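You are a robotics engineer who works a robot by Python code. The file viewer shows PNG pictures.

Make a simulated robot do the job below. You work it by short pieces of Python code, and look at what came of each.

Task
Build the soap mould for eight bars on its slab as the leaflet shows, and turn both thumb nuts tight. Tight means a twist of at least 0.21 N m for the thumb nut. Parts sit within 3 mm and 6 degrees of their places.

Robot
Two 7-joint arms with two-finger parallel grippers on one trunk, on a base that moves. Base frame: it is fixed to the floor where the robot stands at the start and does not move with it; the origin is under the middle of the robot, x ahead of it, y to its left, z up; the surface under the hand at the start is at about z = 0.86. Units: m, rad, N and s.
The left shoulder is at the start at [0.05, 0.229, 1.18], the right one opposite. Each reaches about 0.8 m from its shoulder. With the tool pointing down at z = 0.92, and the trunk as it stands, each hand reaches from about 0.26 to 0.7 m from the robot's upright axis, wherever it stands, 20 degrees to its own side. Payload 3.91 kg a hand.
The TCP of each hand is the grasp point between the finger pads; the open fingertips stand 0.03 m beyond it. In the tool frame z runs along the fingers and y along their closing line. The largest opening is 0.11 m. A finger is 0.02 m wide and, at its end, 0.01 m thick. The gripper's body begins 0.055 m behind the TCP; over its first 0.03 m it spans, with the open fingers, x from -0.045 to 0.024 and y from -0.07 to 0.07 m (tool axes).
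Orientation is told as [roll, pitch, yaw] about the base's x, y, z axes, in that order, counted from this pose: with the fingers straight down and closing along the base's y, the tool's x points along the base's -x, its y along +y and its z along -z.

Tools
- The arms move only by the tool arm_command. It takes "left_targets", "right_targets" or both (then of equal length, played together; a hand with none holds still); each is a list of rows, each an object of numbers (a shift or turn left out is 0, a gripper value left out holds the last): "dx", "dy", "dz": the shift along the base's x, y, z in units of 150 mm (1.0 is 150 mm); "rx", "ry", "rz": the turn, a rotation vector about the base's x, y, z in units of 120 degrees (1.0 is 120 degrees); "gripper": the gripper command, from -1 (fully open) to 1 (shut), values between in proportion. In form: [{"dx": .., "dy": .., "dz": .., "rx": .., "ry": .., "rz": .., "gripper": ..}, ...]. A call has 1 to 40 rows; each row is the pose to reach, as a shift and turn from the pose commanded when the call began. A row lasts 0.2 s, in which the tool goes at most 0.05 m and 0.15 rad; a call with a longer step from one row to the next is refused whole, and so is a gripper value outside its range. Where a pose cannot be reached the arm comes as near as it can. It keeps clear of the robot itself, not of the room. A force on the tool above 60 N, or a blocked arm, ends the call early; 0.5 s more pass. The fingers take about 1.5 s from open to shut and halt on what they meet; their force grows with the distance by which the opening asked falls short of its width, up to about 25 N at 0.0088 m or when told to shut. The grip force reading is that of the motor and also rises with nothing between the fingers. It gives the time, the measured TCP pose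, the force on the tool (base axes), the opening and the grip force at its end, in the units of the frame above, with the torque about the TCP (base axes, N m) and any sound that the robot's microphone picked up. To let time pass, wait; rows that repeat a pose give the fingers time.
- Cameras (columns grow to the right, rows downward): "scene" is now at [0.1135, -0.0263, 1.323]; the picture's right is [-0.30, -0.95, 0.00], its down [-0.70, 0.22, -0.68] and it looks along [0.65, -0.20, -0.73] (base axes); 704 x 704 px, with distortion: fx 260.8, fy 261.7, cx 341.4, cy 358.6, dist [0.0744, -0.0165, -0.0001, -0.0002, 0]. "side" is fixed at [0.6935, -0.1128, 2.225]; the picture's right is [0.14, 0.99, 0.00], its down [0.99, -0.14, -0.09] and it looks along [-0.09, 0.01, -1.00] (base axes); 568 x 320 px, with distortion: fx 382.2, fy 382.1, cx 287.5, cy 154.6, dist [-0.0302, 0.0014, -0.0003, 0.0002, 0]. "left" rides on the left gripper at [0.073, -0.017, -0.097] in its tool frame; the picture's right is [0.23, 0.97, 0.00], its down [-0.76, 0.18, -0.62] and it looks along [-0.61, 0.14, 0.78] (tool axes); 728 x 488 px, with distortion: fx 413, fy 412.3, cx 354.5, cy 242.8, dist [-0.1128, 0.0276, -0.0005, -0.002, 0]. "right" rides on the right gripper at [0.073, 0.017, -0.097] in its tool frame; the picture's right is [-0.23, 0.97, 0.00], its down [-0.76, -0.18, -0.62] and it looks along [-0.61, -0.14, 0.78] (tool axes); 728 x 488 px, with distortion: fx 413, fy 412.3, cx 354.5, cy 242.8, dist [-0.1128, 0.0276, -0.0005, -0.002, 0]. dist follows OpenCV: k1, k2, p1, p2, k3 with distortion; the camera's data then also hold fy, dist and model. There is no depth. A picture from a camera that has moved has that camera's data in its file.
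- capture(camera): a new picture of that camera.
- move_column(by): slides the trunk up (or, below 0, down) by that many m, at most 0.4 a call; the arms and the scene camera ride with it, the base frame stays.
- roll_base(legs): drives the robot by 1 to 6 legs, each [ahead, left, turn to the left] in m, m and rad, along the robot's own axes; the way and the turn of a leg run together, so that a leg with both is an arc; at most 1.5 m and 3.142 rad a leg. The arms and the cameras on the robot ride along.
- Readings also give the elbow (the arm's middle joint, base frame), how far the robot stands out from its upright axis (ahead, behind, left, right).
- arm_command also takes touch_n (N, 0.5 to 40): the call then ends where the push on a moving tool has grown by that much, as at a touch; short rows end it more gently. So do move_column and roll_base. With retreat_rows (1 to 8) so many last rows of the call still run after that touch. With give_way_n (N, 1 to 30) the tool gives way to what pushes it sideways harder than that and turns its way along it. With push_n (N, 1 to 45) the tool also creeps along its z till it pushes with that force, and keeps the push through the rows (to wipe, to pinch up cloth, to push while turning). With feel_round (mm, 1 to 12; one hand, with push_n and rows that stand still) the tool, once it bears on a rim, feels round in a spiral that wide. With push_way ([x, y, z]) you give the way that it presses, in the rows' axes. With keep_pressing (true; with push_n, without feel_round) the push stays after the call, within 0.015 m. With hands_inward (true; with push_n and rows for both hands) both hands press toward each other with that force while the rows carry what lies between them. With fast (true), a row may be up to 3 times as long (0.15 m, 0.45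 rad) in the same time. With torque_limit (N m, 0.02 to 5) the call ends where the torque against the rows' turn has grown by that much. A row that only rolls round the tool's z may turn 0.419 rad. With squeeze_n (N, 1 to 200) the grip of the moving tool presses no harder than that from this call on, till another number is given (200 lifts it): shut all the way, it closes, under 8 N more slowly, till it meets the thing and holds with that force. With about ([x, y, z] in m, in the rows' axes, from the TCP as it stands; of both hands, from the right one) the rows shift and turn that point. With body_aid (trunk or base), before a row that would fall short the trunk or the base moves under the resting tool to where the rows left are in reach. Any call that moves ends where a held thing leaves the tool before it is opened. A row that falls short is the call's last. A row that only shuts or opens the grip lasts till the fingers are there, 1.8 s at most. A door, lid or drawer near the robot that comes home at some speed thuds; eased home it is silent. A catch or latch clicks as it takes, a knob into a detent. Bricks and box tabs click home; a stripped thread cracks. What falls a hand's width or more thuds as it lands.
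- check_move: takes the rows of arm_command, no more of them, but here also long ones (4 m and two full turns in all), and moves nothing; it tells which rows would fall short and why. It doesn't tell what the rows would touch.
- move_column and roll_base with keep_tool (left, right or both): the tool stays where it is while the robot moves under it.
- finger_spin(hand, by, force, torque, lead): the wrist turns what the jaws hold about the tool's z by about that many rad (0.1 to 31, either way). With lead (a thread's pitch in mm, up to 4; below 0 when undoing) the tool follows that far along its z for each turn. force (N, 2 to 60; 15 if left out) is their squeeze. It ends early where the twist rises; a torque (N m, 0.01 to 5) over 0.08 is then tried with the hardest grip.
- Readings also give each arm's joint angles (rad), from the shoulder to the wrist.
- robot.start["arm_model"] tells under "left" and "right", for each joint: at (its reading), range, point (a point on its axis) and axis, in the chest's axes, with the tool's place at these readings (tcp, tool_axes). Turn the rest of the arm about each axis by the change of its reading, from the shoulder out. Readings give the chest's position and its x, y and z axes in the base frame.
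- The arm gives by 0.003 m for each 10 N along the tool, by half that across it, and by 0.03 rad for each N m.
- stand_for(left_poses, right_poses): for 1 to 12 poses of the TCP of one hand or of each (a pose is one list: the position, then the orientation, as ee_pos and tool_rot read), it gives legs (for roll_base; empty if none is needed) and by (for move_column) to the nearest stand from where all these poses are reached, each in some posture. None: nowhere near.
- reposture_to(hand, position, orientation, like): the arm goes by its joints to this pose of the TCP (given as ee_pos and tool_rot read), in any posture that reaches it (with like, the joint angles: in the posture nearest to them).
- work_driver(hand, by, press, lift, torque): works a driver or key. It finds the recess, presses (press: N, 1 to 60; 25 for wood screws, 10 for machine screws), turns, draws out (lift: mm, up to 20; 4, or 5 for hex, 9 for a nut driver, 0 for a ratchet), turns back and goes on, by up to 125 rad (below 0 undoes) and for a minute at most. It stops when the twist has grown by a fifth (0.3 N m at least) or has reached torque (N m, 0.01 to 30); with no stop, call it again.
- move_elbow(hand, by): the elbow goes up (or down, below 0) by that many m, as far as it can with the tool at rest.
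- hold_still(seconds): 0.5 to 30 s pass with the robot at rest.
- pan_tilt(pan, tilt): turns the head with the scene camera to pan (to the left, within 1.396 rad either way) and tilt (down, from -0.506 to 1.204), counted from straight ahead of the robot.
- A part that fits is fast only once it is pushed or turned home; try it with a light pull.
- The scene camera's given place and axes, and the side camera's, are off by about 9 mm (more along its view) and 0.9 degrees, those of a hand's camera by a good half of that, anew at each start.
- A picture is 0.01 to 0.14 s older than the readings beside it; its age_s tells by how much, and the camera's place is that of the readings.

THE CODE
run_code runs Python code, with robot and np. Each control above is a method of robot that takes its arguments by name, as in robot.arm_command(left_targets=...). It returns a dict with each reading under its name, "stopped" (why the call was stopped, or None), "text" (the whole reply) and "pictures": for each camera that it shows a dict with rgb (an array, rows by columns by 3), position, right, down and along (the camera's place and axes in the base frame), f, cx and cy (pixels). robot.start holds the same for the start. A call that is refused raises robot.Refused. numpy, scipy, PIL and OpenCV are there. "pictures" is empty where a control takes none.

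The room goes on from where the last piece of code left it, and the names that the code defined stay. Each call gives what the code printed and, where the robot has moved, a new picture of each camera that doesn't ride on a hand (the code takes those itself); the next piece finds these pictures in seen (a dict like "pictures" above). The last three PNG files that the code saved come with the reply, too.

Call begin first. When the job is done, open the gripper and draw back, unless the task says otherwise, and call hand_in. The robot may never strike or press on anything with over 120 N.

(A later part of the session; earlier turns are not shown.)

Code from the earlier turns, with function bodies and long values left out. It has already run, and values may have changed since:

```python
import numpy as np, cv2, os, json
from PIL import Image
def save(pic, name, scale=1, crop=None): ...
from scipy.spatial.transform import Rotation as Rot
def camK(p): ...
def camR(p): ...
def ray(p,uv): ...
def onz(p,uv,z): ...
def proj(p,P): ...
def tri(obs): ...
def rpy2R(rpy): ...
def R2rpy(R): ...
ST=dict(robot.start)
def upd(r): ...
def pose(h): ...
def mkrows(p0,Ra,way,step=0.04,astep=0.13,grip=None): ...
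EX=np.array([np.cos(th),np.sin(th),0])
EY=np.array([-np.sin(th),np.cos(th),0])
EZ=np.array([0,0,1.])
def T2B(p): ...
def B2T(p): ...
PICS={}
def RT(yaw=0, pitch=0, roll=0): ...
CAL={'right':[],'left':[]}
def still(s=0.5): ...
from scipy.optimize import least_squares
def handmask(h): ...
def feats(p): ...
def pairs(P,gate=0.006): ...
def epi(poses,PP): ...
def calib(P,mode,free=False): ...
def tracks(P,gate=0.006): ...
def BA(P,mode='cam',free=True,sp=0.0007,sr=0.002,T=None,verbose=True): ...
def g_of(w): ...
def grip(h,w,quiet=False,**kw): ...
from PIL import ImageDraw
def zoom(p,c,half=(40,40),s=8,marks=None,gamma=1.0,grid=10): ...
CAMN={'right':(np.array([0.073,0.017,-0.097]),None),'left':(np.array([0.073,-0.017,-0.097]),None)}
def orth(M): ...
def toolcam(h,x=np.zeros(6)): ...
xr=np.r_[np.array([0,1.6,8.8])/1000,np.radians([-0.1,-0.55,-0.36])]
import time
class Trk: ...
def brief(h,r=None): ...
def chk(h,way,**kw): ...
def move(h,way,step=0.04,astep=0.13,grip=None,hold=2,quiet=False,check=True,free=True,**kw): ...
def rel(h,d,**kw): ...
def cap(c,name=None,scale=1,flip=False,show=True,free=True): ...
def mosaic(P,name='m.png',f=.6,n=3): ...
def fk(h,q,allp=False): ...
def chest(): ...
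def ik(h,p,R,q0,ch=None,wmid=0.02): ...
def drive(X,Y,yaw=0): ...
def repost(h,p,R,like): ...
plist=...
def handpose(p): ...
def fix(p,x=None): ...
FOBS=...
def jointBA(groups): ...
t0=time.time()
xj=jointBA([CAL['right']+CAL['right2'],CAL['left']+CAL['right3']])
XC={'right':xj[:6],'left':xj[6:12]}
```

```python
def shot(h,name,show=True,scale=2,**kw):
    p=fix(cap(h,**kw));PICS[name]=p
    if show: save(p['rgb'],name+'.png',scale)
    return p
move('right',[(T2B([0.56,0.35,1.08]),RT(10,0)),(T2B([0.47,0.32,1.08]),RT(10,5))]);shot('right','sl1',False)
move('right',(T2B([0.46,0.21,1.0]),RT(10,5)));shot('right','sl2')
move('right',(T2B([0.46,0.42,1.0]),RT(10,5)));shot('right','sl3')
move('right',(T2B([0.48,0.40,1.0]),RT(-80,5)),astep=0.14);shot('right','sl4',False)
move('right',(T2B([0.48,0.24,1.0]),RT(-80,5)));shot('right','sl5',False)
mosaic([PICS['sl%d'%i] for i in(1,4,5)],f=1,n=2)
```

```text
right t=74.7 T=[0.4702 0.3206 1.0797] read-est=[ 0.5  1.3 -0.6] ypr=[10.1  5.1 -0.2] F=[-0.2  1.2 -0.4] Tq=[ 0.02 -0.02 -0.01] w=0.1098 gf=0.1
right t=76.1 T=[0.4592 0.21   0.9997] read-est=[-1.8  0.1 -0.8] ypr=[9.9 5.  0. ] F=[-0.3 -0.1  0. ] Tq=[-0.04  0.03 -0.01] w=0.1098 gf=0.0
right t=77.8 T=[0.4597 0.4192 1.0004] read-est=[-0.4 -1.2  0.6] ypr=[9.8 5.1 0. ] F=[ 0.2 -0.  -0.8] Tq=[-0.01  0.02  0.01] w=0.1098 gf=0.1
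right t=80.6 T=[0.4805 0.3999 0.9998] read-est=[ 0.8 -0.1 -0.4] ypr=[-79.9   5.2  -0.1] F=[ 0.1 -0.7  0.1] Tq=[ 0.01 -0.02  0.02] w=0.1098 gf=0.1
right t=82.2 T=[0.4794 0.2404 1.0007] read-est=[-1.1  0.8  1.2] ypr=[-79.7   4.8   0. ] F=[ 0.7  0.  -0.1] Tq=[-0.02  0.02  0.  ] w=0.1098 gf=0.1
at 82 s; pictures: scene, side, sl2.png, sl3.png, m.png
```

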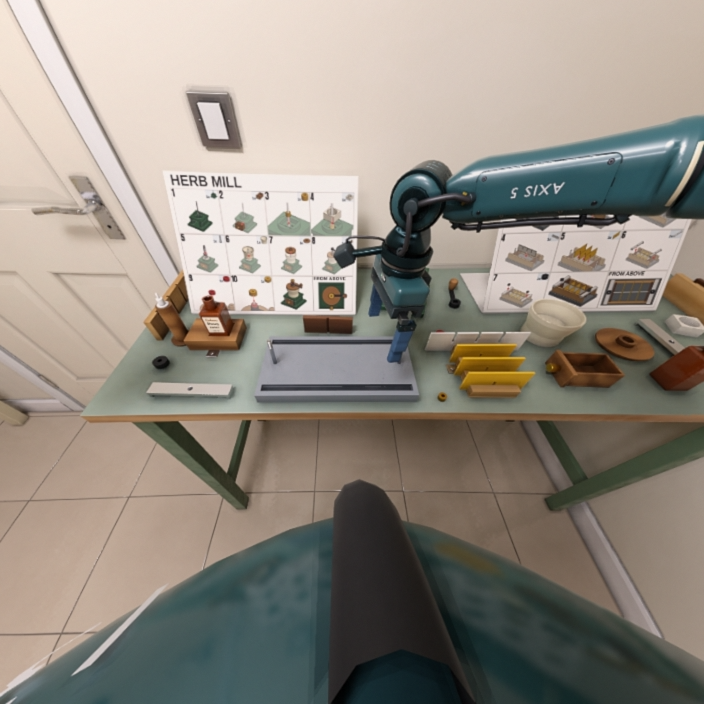

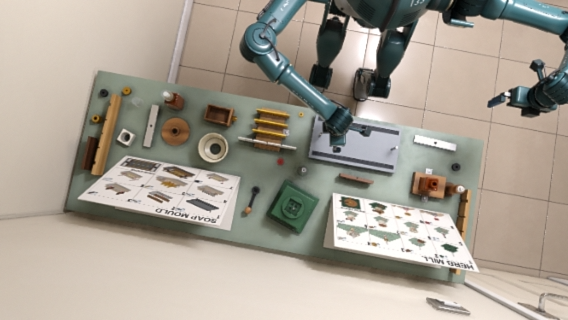

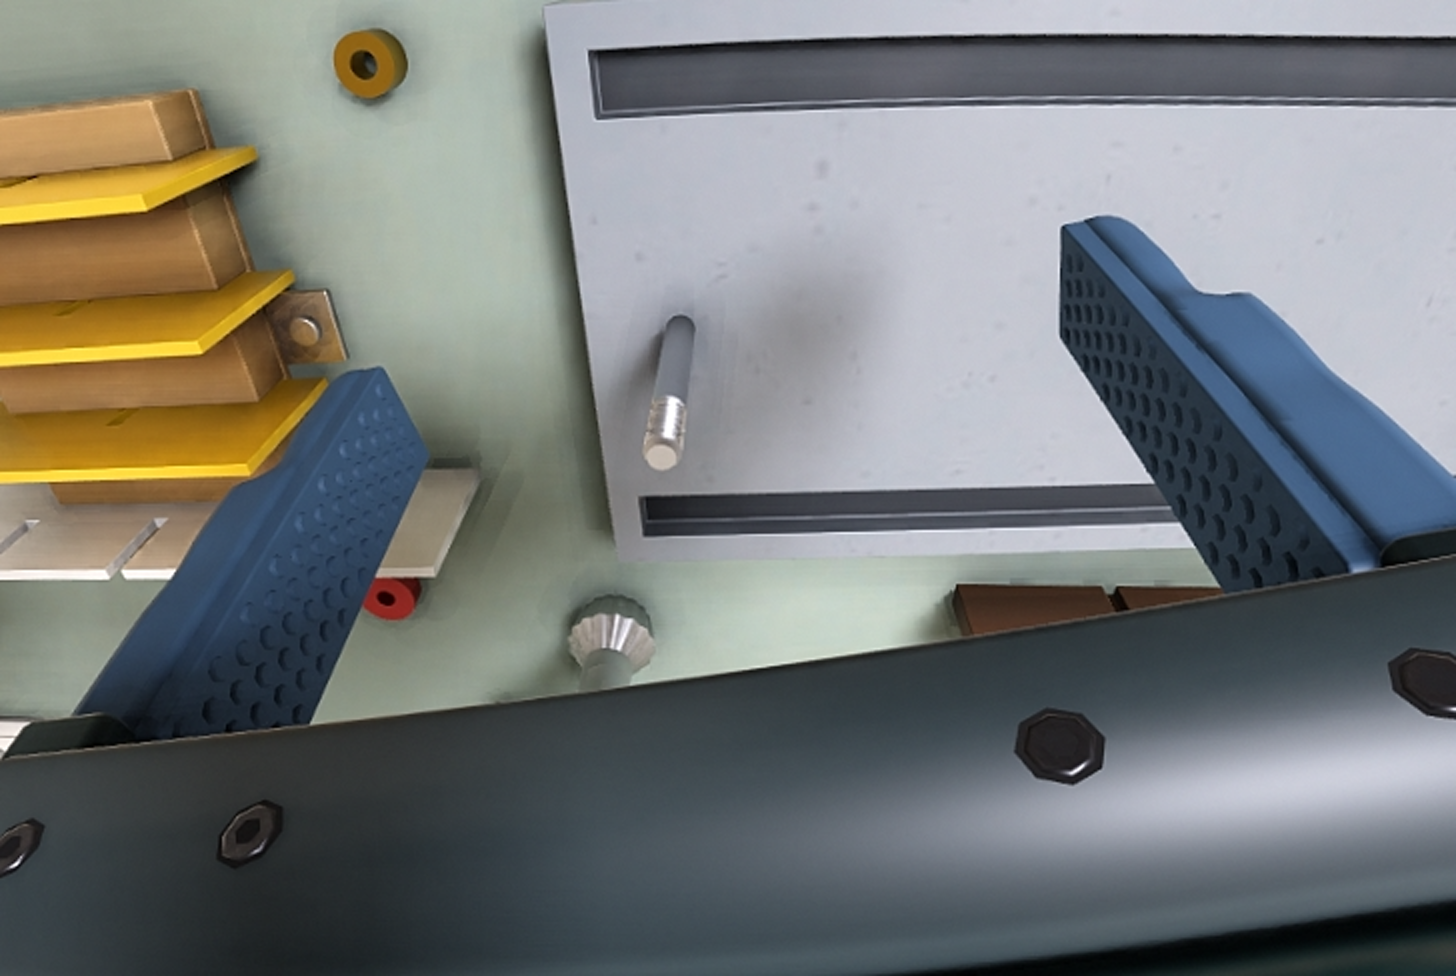

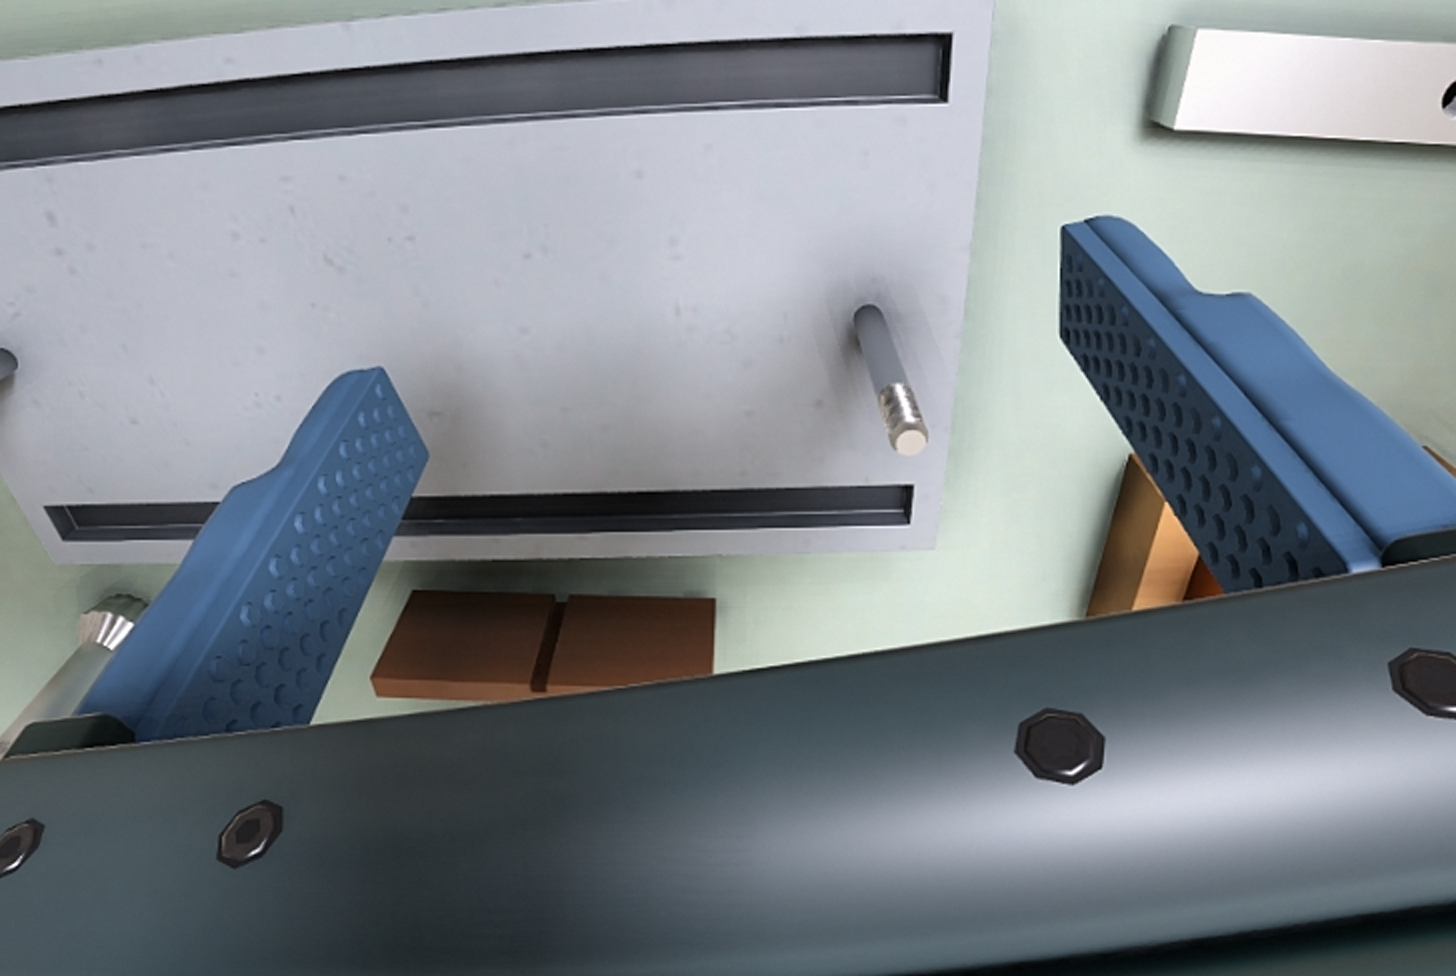

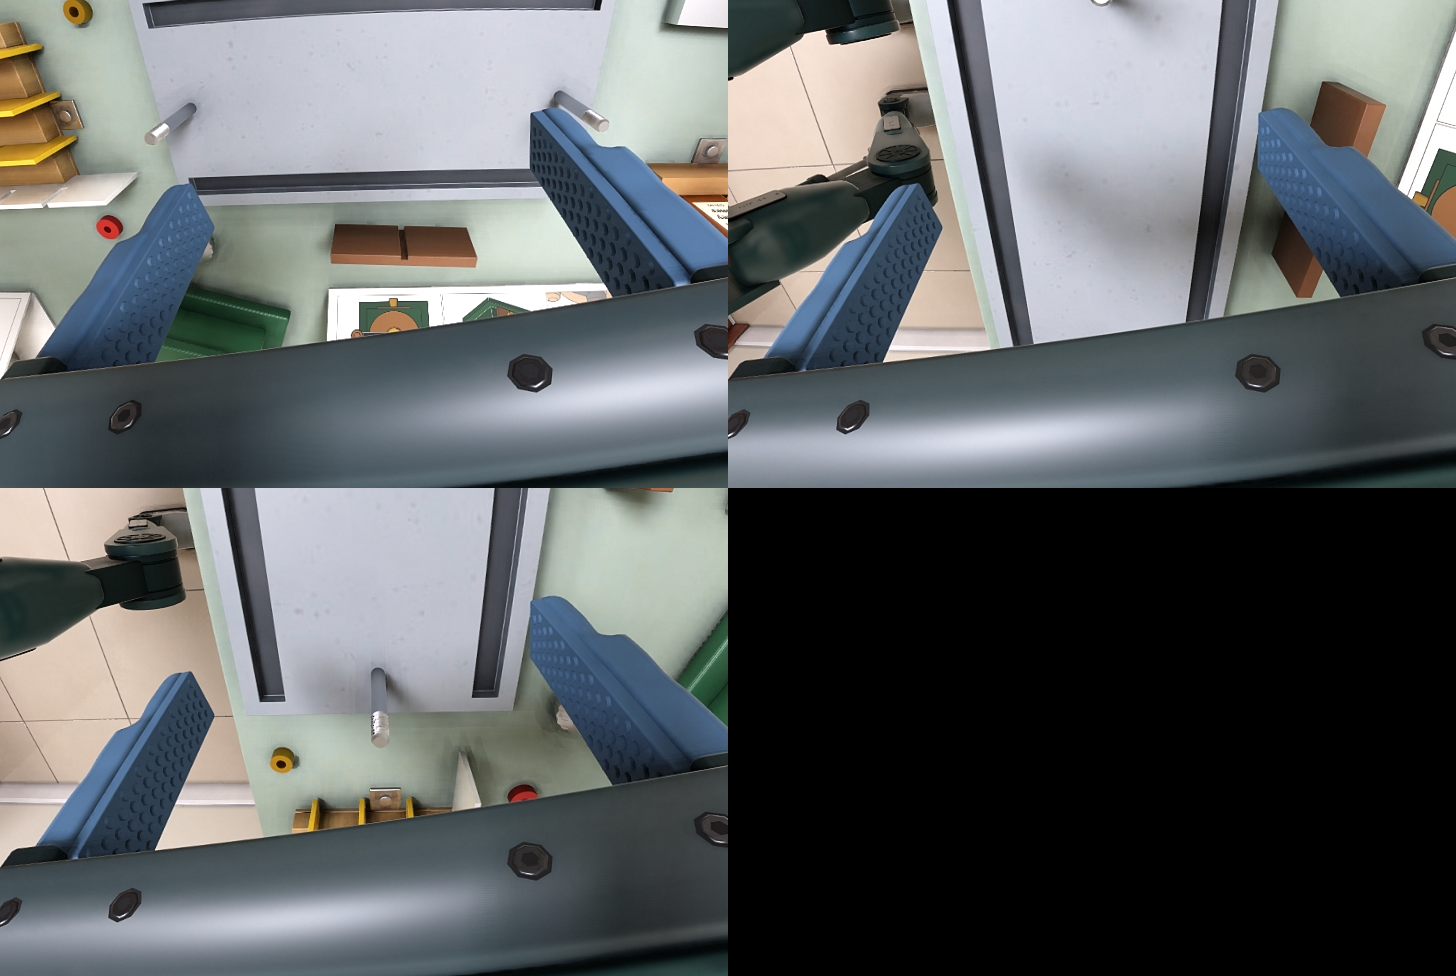

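```python
def h2(x,y,s=2): return ((x+0.5)/s-0.5,(y+0.5)/s-0.5)
def triT(obs,label=''):
    X,e=tri([(PICS[n] if isinstance(n,str) else n,uv) for n,uv in obs]);print(label,B2T(X),e);return B2T(X)
triT([('sl2',h2(589,50)),('sl5',(259,214))],'nearR outer')
triT([('sl2',h2(596,120)),('sl5',(285.5,213)),('sl1',(149,28.5))],'nearR inner')
triT([('sl2',h2(638,496)),('sl5',(472,209.5)),('sl3',h2(43,506))],'farR inner')
triT([('sl2',h2(642,537)),('sl5',(497,209.5)),('sl3',h2(62,542))],'farR outer')
triT([('sl3',h2(948,102)),('sl1',(601,9.5))],'nearL inner')
triT([('sl2',h2(660,457)),('sl5',(380.5,253.5)),('sl1',(151,138.5))],'studR')
triT([('sl3',h2(910,442)),('sl1',(603,125))],'studL')
def ortho(p,z,xr_,yr_,res=0.00025,grid=0.01,marks=None,gamma=1.0,lines=None,F=None):
    # picture: X' up, Y' to the left (as the robot sees it)
    if isinstance(p,str): p=PICS[p]
    F=F or (lambda X,Y: X[...,None]*EX+Y[...,None]*EY+z*EZ)
    xs=np.arange(xr_[1],xr_[0],-res)-res/2;ys=np.arange(yr_[1],yr_[0],-res)-res/2
    X,Y=np.meshgrid(xs,ys,indexing='ij');P=F(X,Y)
    c=(P-p['position'])@camR(p);x=c[...,0]/c[...,2];y=c[...,1]/c[...,2];r2=x*x+y*y
    K,d=camK(p);k=1+d[0]*r2+d[1]*r2*r2
    u=K[0,0]*(x*k+2*d[2]*x*y+d[3]*(r2+2*x*x))+K[0,2];v=K[1,1]*(y*k+d[2]*(r2+2*y*y)+2*d[3]*x*y)+K[1,2]
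    u[(c[...,2]<=0)|(r2>4)]=-100
    im=cv2.remap(p['rgb'],u.astype(np.float32),v.astype(np.float32),cv2.INTER_CUBIC)
    if gamma!=1: im=(255*(im/255.)**gamma).astype(np.uint8)
    if grid is None: return im
    I=Image.fromarray(im);dr=ImageDraw.Draw(I)
    px=lambda X,Y:((yr_[1]-Y)/res-0.5,(xr_[1]-X)/res-0.5)
    gx=np.arange(np.ceil(xr_[0]/grid),xr_[1]/grid)*grid;gy=np.arange(np.ceil(yr_[0]/grid),yr_[1]/grid)*grid
    for a in gx: dr.text((2,px(a,0)[1]-5),'%d'%round(a*1000),fill=(255,0,0))
    for b in gy: dr.text((px(0,b)[0]-8,2),'%d'%round(b*1000),fill=(255,0,0))
    for a in gx:
        for b in gy:
            U,V=px(a,b);dr.point([(U,V),(U+1,V),(U,V+1),(U+1,V+1)],fill=(255,0,255))
    for m in (marks if marks is not None else []):
        U,V=px(m[0],m[1]);dr.line([(U-5,V),(U+5,V)],fill=(0,255,0));dr.line([(U,V-5),(U,V+5)],fill=(0,255,0))
    for L in (lines or []): dr.line([px(a[0],a[1]) for a in L],fill=(0,255,0))
    return np.array(I)
```

```text
nearR outer [0.416  0.1818 0.8885] [0.0004, 0.0004]
nearR inner [0.4314 0.1813 0.8872] [0.0006, 0.0003, 0.0004]
farR inner [0.5407 0.18   0.8857] [0.0006, 0.0003, 0.0004]
farR outer [0.5555 0.1799 0.8866] [0.0009, 0.0006, 0.0004]
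nearL inner [0.4322 0.4726 0.8869] [0.0003, 0.0003]
studR [0.4856 0.1974 0.9525] [0.001, 0.0001, 0.0009]
studL [0.4867 0.4553 0.9516] [0.0006, 0.0006]
at 82 s; pictures: none, as the robot has not moved
```

```python
ZS=0.8868
save(np.hstack([ortho('sl3',ZS,(0.395,0.575),(0.43,0.50),0.0002,gamma=.7),ortho('sl1',ZS,(0.395,0.575),(0.43,0.50),0.0002,gamma=.7),ortho('sl2',ZS,(0.395,0.575),(0.16,0.23),0.0002,gamma=.7),ortho('sl5',ZS,(0.395,0.575),(0.16,0.23),0.0002,gamma=.7)]),'o.png')
```

```text
at 82 s; pictures: o.png
```

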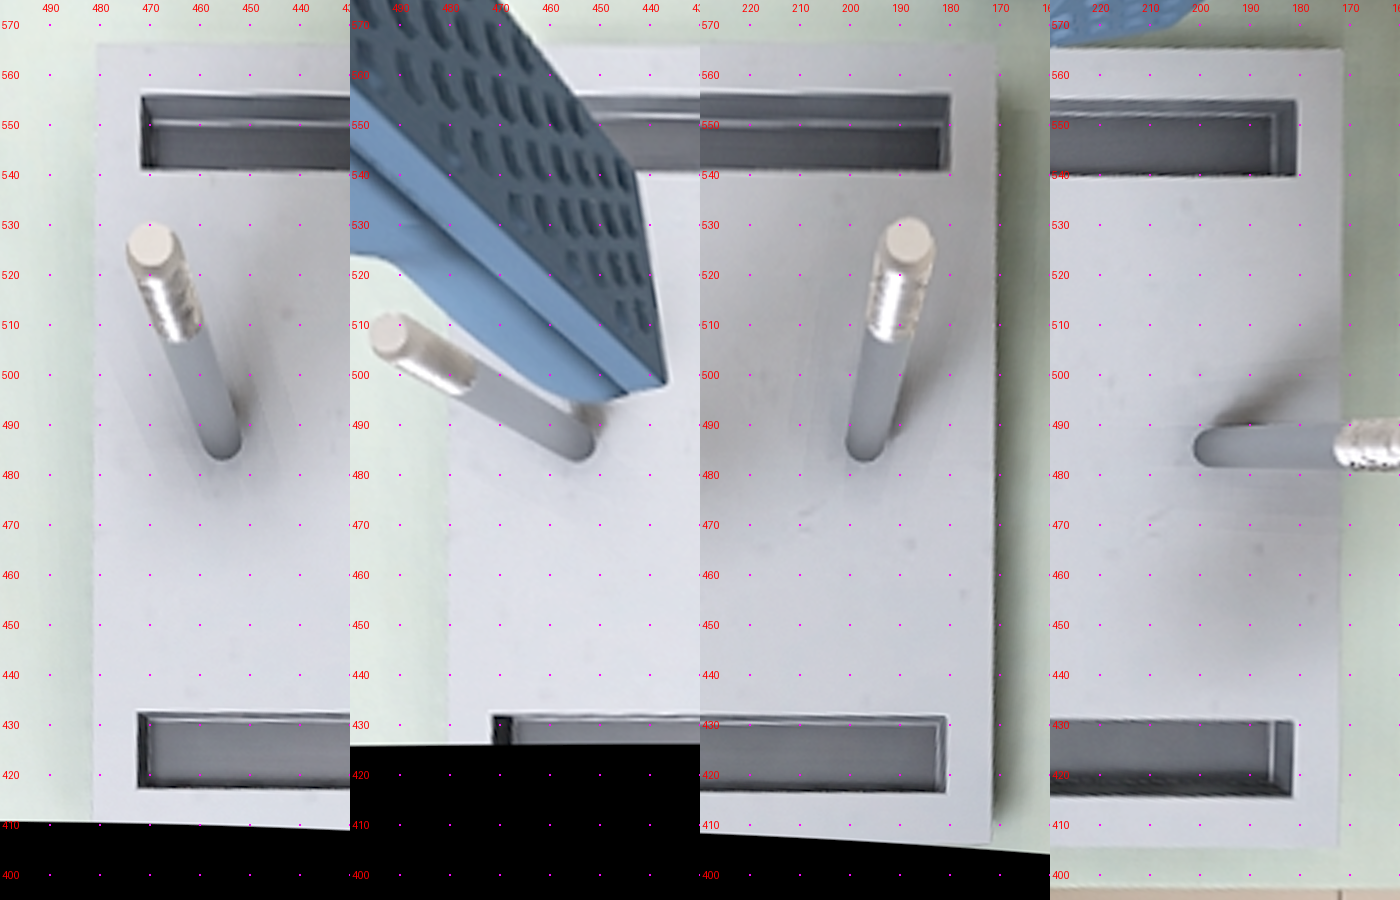

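```python
SL=dict(c=np.array([0.4863,0.3264]),yaw=-0.17)
move('right',[(T2B([0.48,0.22,1.08]),RT(-80,5)),(T2B([0.42,0.10,1.12]),RT(0))],astep=0.14)
move('left',(T2B([0.40,0.56,1.14]),RT(0)))
drive(0.05,0.52)
move('left',(T2B([0.52,0.72,1.13]),RT(-10,0)));shot('left','wb1')
move('left',(T2B([0.60,0.80,1.13]),RT(-10,0)));shot('left','wb2')
```

```text
right t=85.3 T=[0.4198 0.1002 1.119 ] read-est=[-0.2  0.2 -0.8] ypr=[ 0.  -0.  -0.1] F=[-0.   0.9  0.6] Tq=[-0.02 -0.02 -0.02] w=0.1098 gf=0.1
left t=86.8 T=[0.4008 0.5602 1.1409] read-est=[1.2 0.3 1.3] ypr=[-0.2  0.1 -0. ] F=[ 1.1 -0.7 -0.3] Tq=[-0.04  0.02 -0.01] w=0.11 gf=0.0
base [0.0509 0.521  1.1801] 0.05 None t 89.3
left t=90.5 T=[0.5193 0.7207 1.1302] read-est=[-0.6  0.6  0.1] ypr=[-9.9  0.2 -0.1] F=[-0.   0.3  0. ] Tq=[-0.01 -0.   -0.03] w=0.11 gf=0.1
left t=92.2 T=[0.6003 0.8003 1.1303] read-est=[0.7 0.6 0.6] ypr=[-10.1  -0.2  -0.1] F=[-1.  -0.1 -0.7] Tq=[ 0.01 -0.01  0.  ] w=0.11 gf=0.1
at 92 s; pictures: scene, side, wb1.png, wb2.png
```

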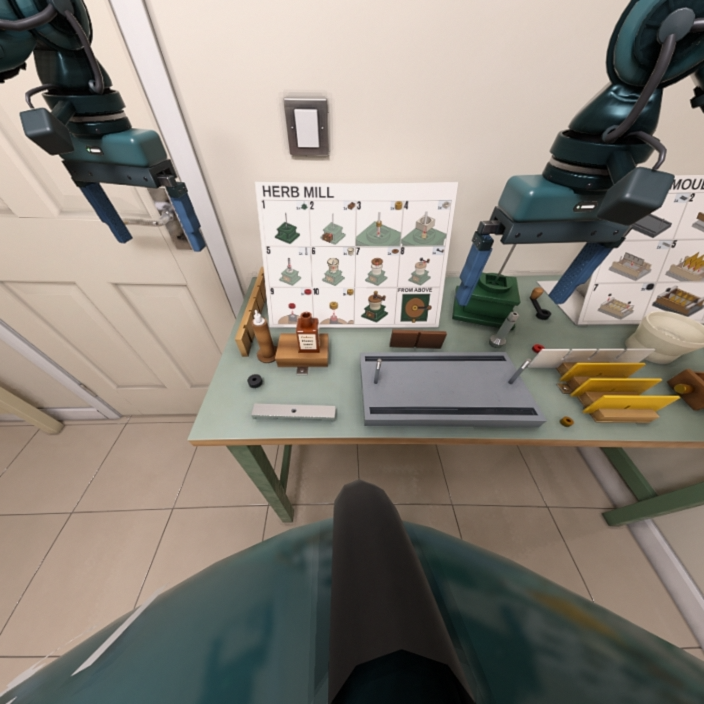

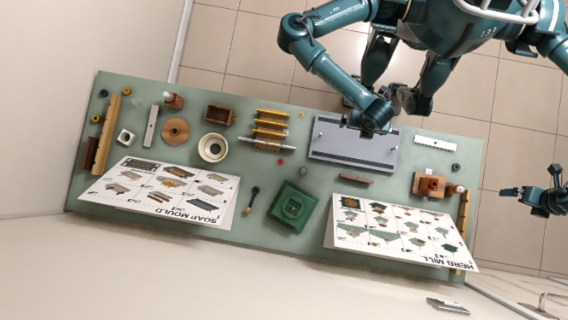

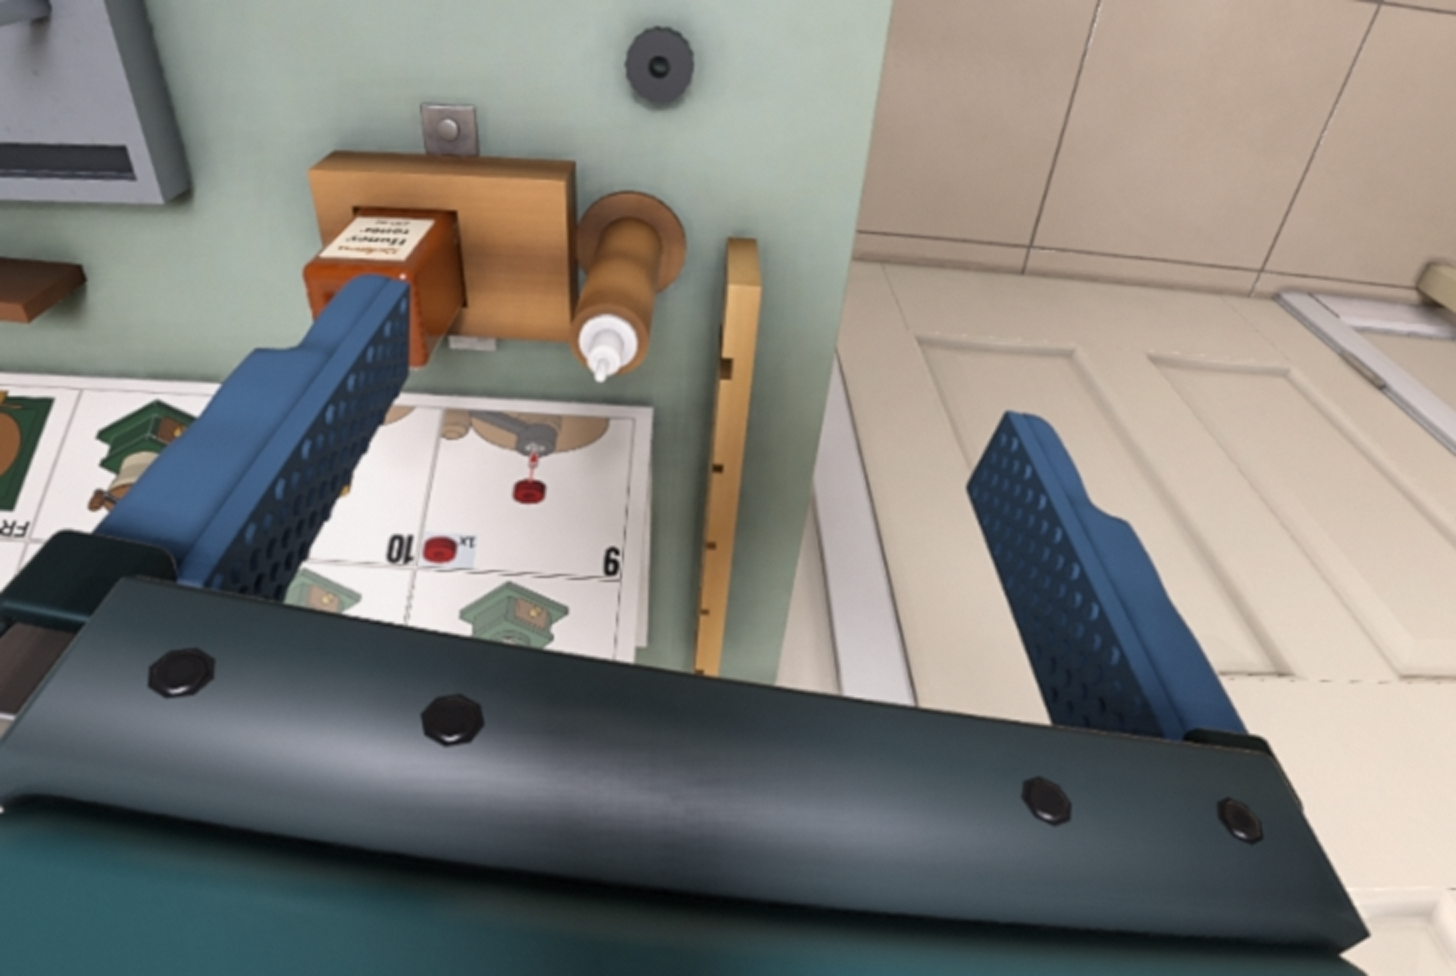

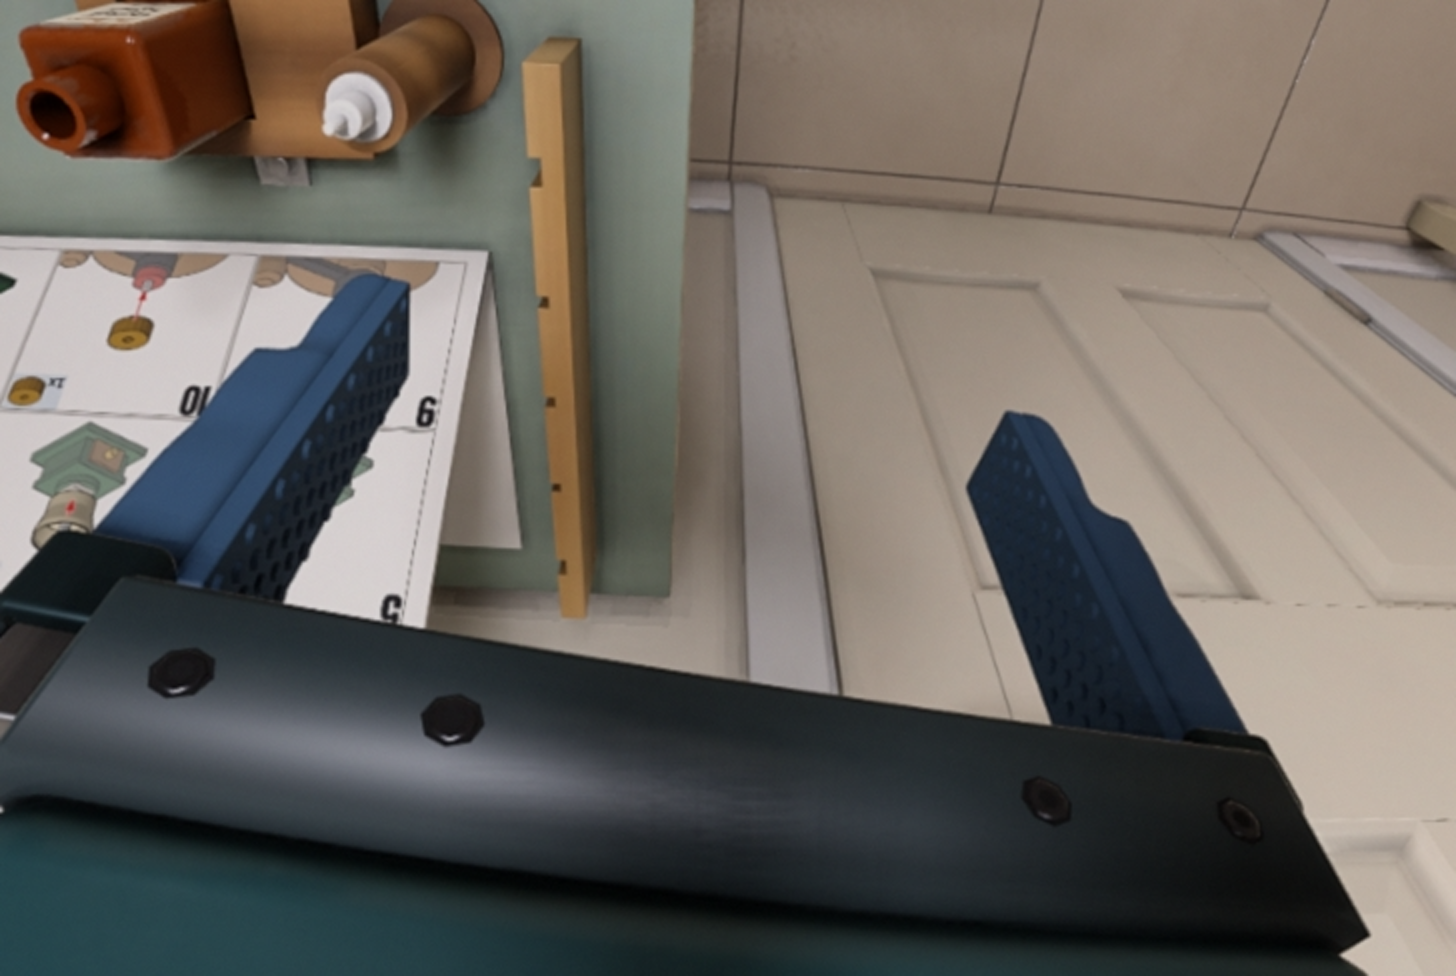

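```python
triT([('wb1',h2(727,285)),('wb2',h2(523,62))],'wall top front inner')
triT([('wb1',h2(761,286)),('wb2',h2(561,63))],'wall top front outer')
triT([('wb1',h2(757,239)),('wb2',h2(581,40))],'wall bot front outer')
triT([('wb1',h2(718,468)),('wb2',h2(544,302))],'notch2')
triT([('wb1',h2(711,546)),('wb2',h2(550,402))],'notch3')
triT([('wb1',h2(705,612)),('wb2',h2(556,488))],'notch4')
triT([('wb1',h2(600,377)),('wb2',h2(328,129))],'pump tip')
triT([('wb1',h2(653,408)),('wb2',h2(489,252))],'leaflet corner')
s=seen['scene'];d=seen['side']
X,e=tri([(d,(479,272)),(s,(255,182))]);print('leaflet top left',B2T(X),e)
print(B2T(onz(PICS['wb1'],[h2(632,247),h2(632,192),h2(660,66)],0.863)))
save(np.hstack([ortho('wb1',0.912,(0.56,0.92),(0.66,0.80),0.0004),ortho('wb2',0.912,(0.56,0.92),(0.66,0.80),0.0004)]),'o.png')
```

```text
wall top front inner [0.5816 0.7297 0.9107] [0.0, 0.0]
wall top front outer [0.5812 0.7437 0.9108] [0.0002, 0.0002]
wall bot front outer [0.5819 0.7438 0.857 ] [0.0008, 0.0008]
notch2 [0.6775 0.7321 0.9102] [0.0004, 0.0004]
notch3 [0.7275 0.7318 0.9115] [0.0004, 0.0004]
notch4 [0.7791 0.7315 0.9102] [0.0006, 0.0006]
pump tip [0.588  0.6847 0.9813] [0.0004, 0.0004]
leaflet corner [0.677  0.6972 0.8608] [0.0005, 0.0005]
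leaflet top left [0.8224 0.6951 1.1335] [0.009, 0.009]
[[0.5866 0.6861 0.863 ]
 [0.5606 0.6859 0.863 ]
 [0.5064 0.697  0.863 ]]
at 92 s; pictures: o.png
```

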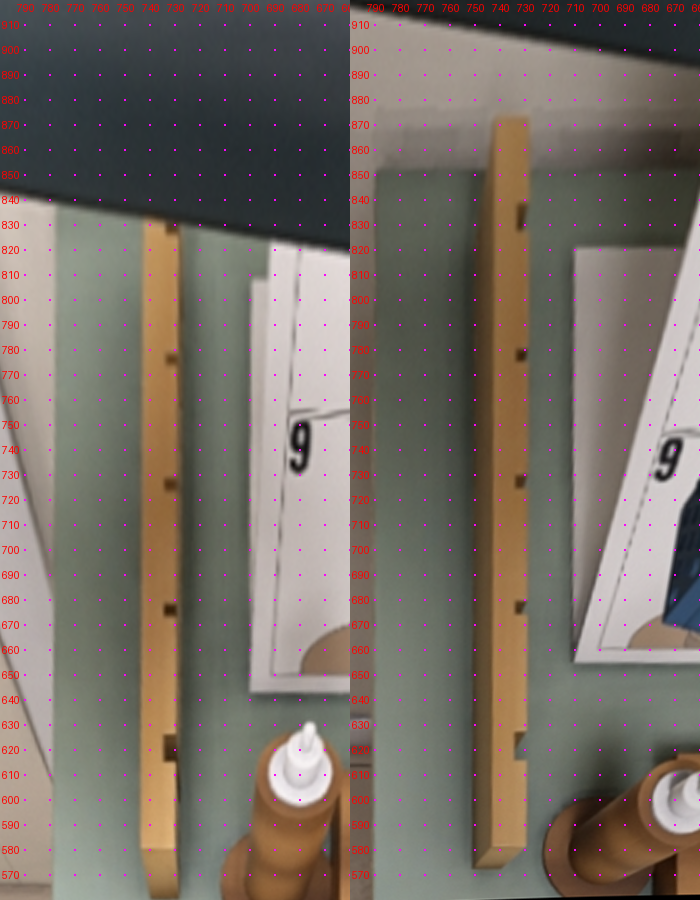

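```python
move('left',(T2B([0.46,0.76,1.12]),RT(0,0)))
drive(0.08,0.52)
p=T2B([0.50,0.75,1.10])
move('left',[(p,RT(60)),(p,RT(120)),(p,RT(180))],astep=0.145,grip=g_of(0.05))
print(ST['left_joint angles'],B2T(ST['left_elbow']))
print(chk('left',[(T2B([0.668,0.7365,1.06]),RT(180)),(T2B([0.668,0.7365,0.911]),RT(180))]))
move('left',(T2B([0.668,0.7365,1.04]),RT(180)));shot('left','wb3')
```

```text
left t=93.6 T=[0.4598 0.7598 1.1195] read-est=[-0.4 -0.4 -0.9] ypr=[-0.1  0.1  0.1] F=[0.7 0.3 0.6] Tq=[-0.04 -0.01  0.01] w=0.11 gf=0.1
base [0.0813 0.519  1.1815] -0.01 None t 94.9
Traceback (most recent call last):
  File "code23", line 5, in <module>
    move('left',[(p,RT(60)),(p,RT(120)),(p,RT(180))],astep=0.145,grip=g_of(0.05))
    ~~~~^^^^^^^^^^^^^^^^^^^^^^^^^^^^^^^^^^^^^^^^^^^^^^^^^^^^^^^^^^^^^^^^^^^^^^^^^
  File "code12", line 42, in move
    if 'every row is in reach' not in c: raise RuntimeError(c)
                                         ^^^^^^^^^^^^^^^^^^^^^
RuntimeError: left hand would fall short: row 24, 25, 26 (row 24: joint 6, 7 at its end (1 is at the shoulder); short by 0.001 m and 2.234 rad; another posture of the arm reaches the last pose; with body_aid the robot looks for a place from which the rows are in reach)
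at 95 s; pictures: scene, side
```

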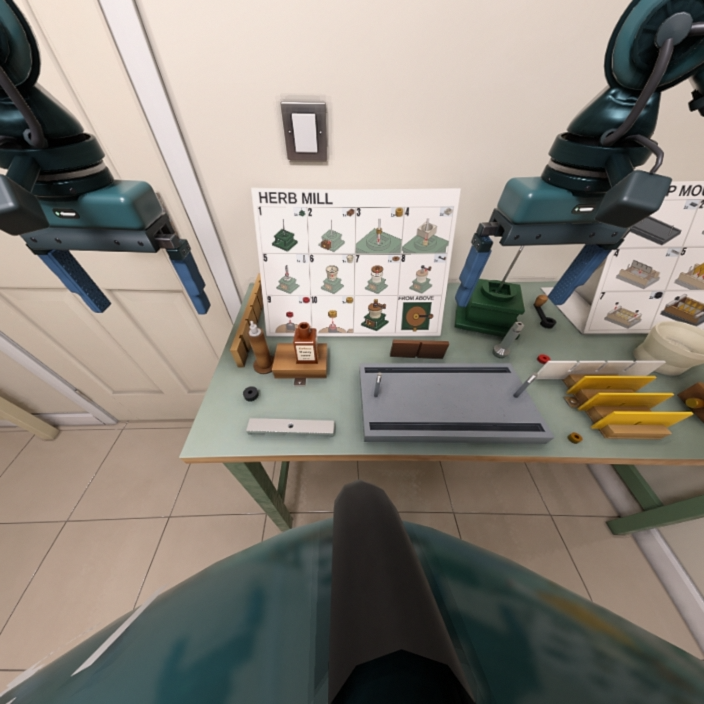

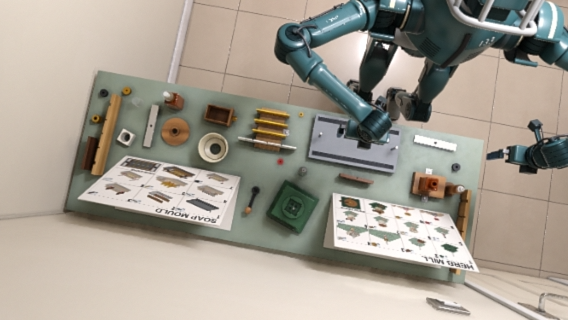

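```python
move('left',(p,RT(90)),astep=0.145,grip=g_of(0.05))
move('left',(p,RT(180)),astep=0.145)
print(ST['left_joint angles'],B2T(ST['left_elbow']))
print(chk('left',[(T2B([0.668,0.7365,1.06]),RT(180)),(T2B([0.668,0.7365,0.911]),RT(180))]))
move('left',(T2B([0.668,0.7365,1.04]),RT(180)));shot('left','wb3')
```

```text
left t=98.3 T=[0.5001 0.7501 1.0992] read-est=[ 0.1  0.  -0.6] ypr=[89.8 -0.2 -0.1] F=[0.4 0.7 0.6] Tq=[-0.01 -0.   -0.01] w=0.0506 gf=0.0
left t=101.0 T=[0.4997 0.7499 1.0992] read-est=[-0.3 -0.1 -0.9] ypr=[-179.9    0.    -0. ] F=[0.3 0.2 0.3] Tq=[ 0.02 -0.03  0.  ] w=0.0506 gf=0.1
[2.121, 0.915, -1.906, 1.913, -1.227, 1.566, 0.942] [0.3072 0.9811 1.2838]
every row is in reach
left t=102.6 T=[0.6679 0.7369 1.0388] read-est=[-0.2  0.6 -1.7] ypr=[179.9  -0.    0.1] F=[ 0.3 -0.1 -0.1] Tq=[ 0.01 -0.03  0.03] w=0.0506 gf=0.0
at 103 s; pictures: scene, side, wb3.png
```

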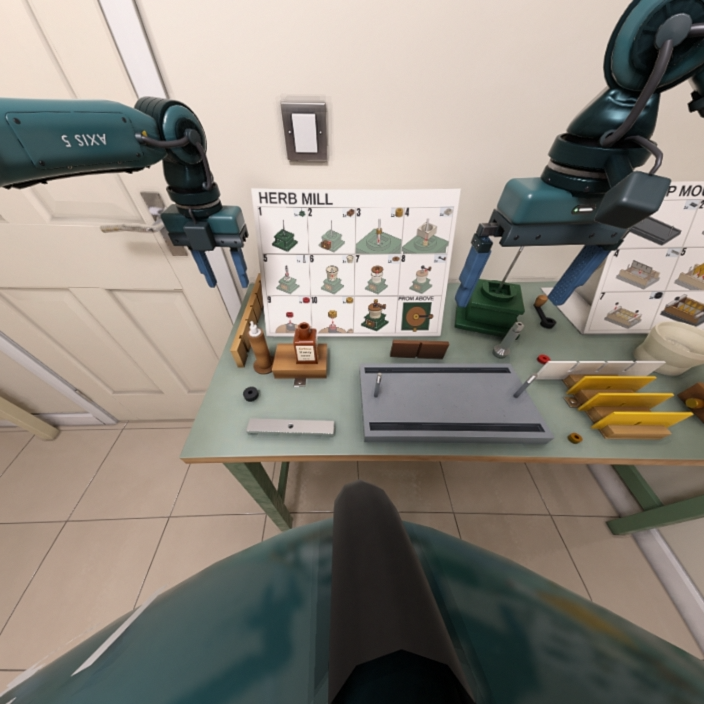

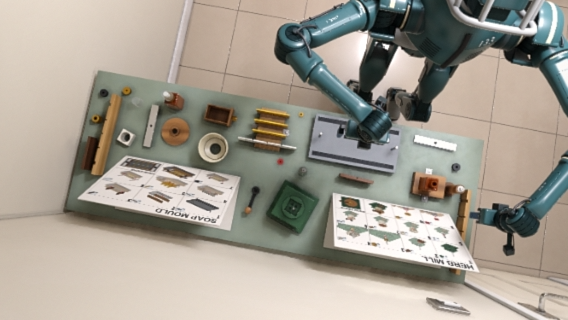

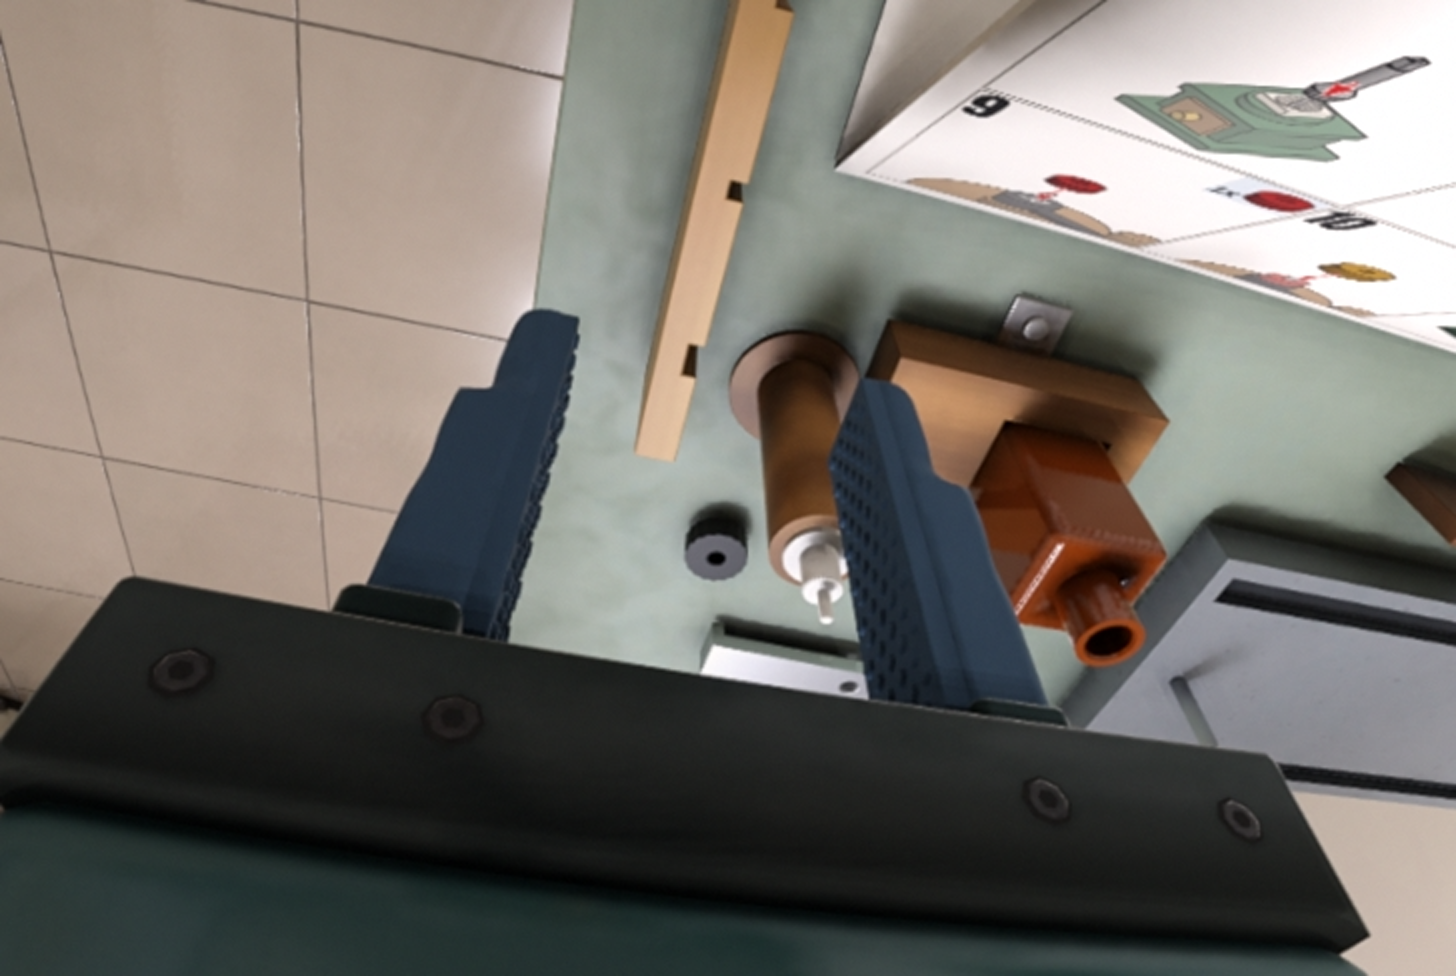

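```python
triT([('wb1',h2(727,285)),('wb2',h2(523,62)),('wb3',h2(674,461))],'wall top front inner')
triT([('wb1',h2(761,286)),('wb2',h2(561,63)),('wb3',h2(636,456))],'wall top front outer')
triT([('wb1',h2(660,66)),('wb3',h2(716,558))],'nut L top')
grip('left',0.03)
move('left',(T2B([0.670,0.7365,0.96]),RT(180)),step=0.02,touch_n=4)
shot('left','wb4',False)
r=move('left',(T2B([0.670,0.7365,0.909]),RT(180)),step=0.02,touch_n=4)
shot('left','wb5')
save(np.hstack([ortho(n,0.911,(0.57,0.75),(0.70,0.77),0.0002) for n in('wb3','wb4','wb5')]),'o.png')
```

```text
wall top front inner [0.5806 0.73   0.9135] [0.0005, 0.0005, 0.0002]
wall top front outer [0.5801 0.7436 0.914 ] [0.0005, 0.0008, 0.0005]
nut L top [0.5043 0.6974 0.8748] [0.0002, 0.0002]
left t=103.4 T=[0.6675 0.7371 1.0386] read-est=[ 0.4  0.7 -1.6] ypr=[179.9  -0.1   0.1] F=[ 0.8 -0.4  0. ] Tq=[-0.02  0.03  0.  ] w=0.0303 gf=0.1
left t=107.2 T=[0.6704 0.7365 0.96  ] read-est=[1.1 0.  0. ] ypr=[180.   -0.    0.1] F=[-0.7 -1.5 -1.2] Tq=[0.03 0.01 0.01] w=0.0303 gf=0.2
left t=109.7 T=[0.6701 0.7369 0.9091] read-est=[0.4 1.6 0.3] ypr=[180.  -0.   0.] F=[-0.2  0.5 -0.3] Tq=[ 0.02 -0.03  0.02] w=0.0303 gf=0.0
at 110 s; pictures: scene, side, wb5.png, o.png
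```

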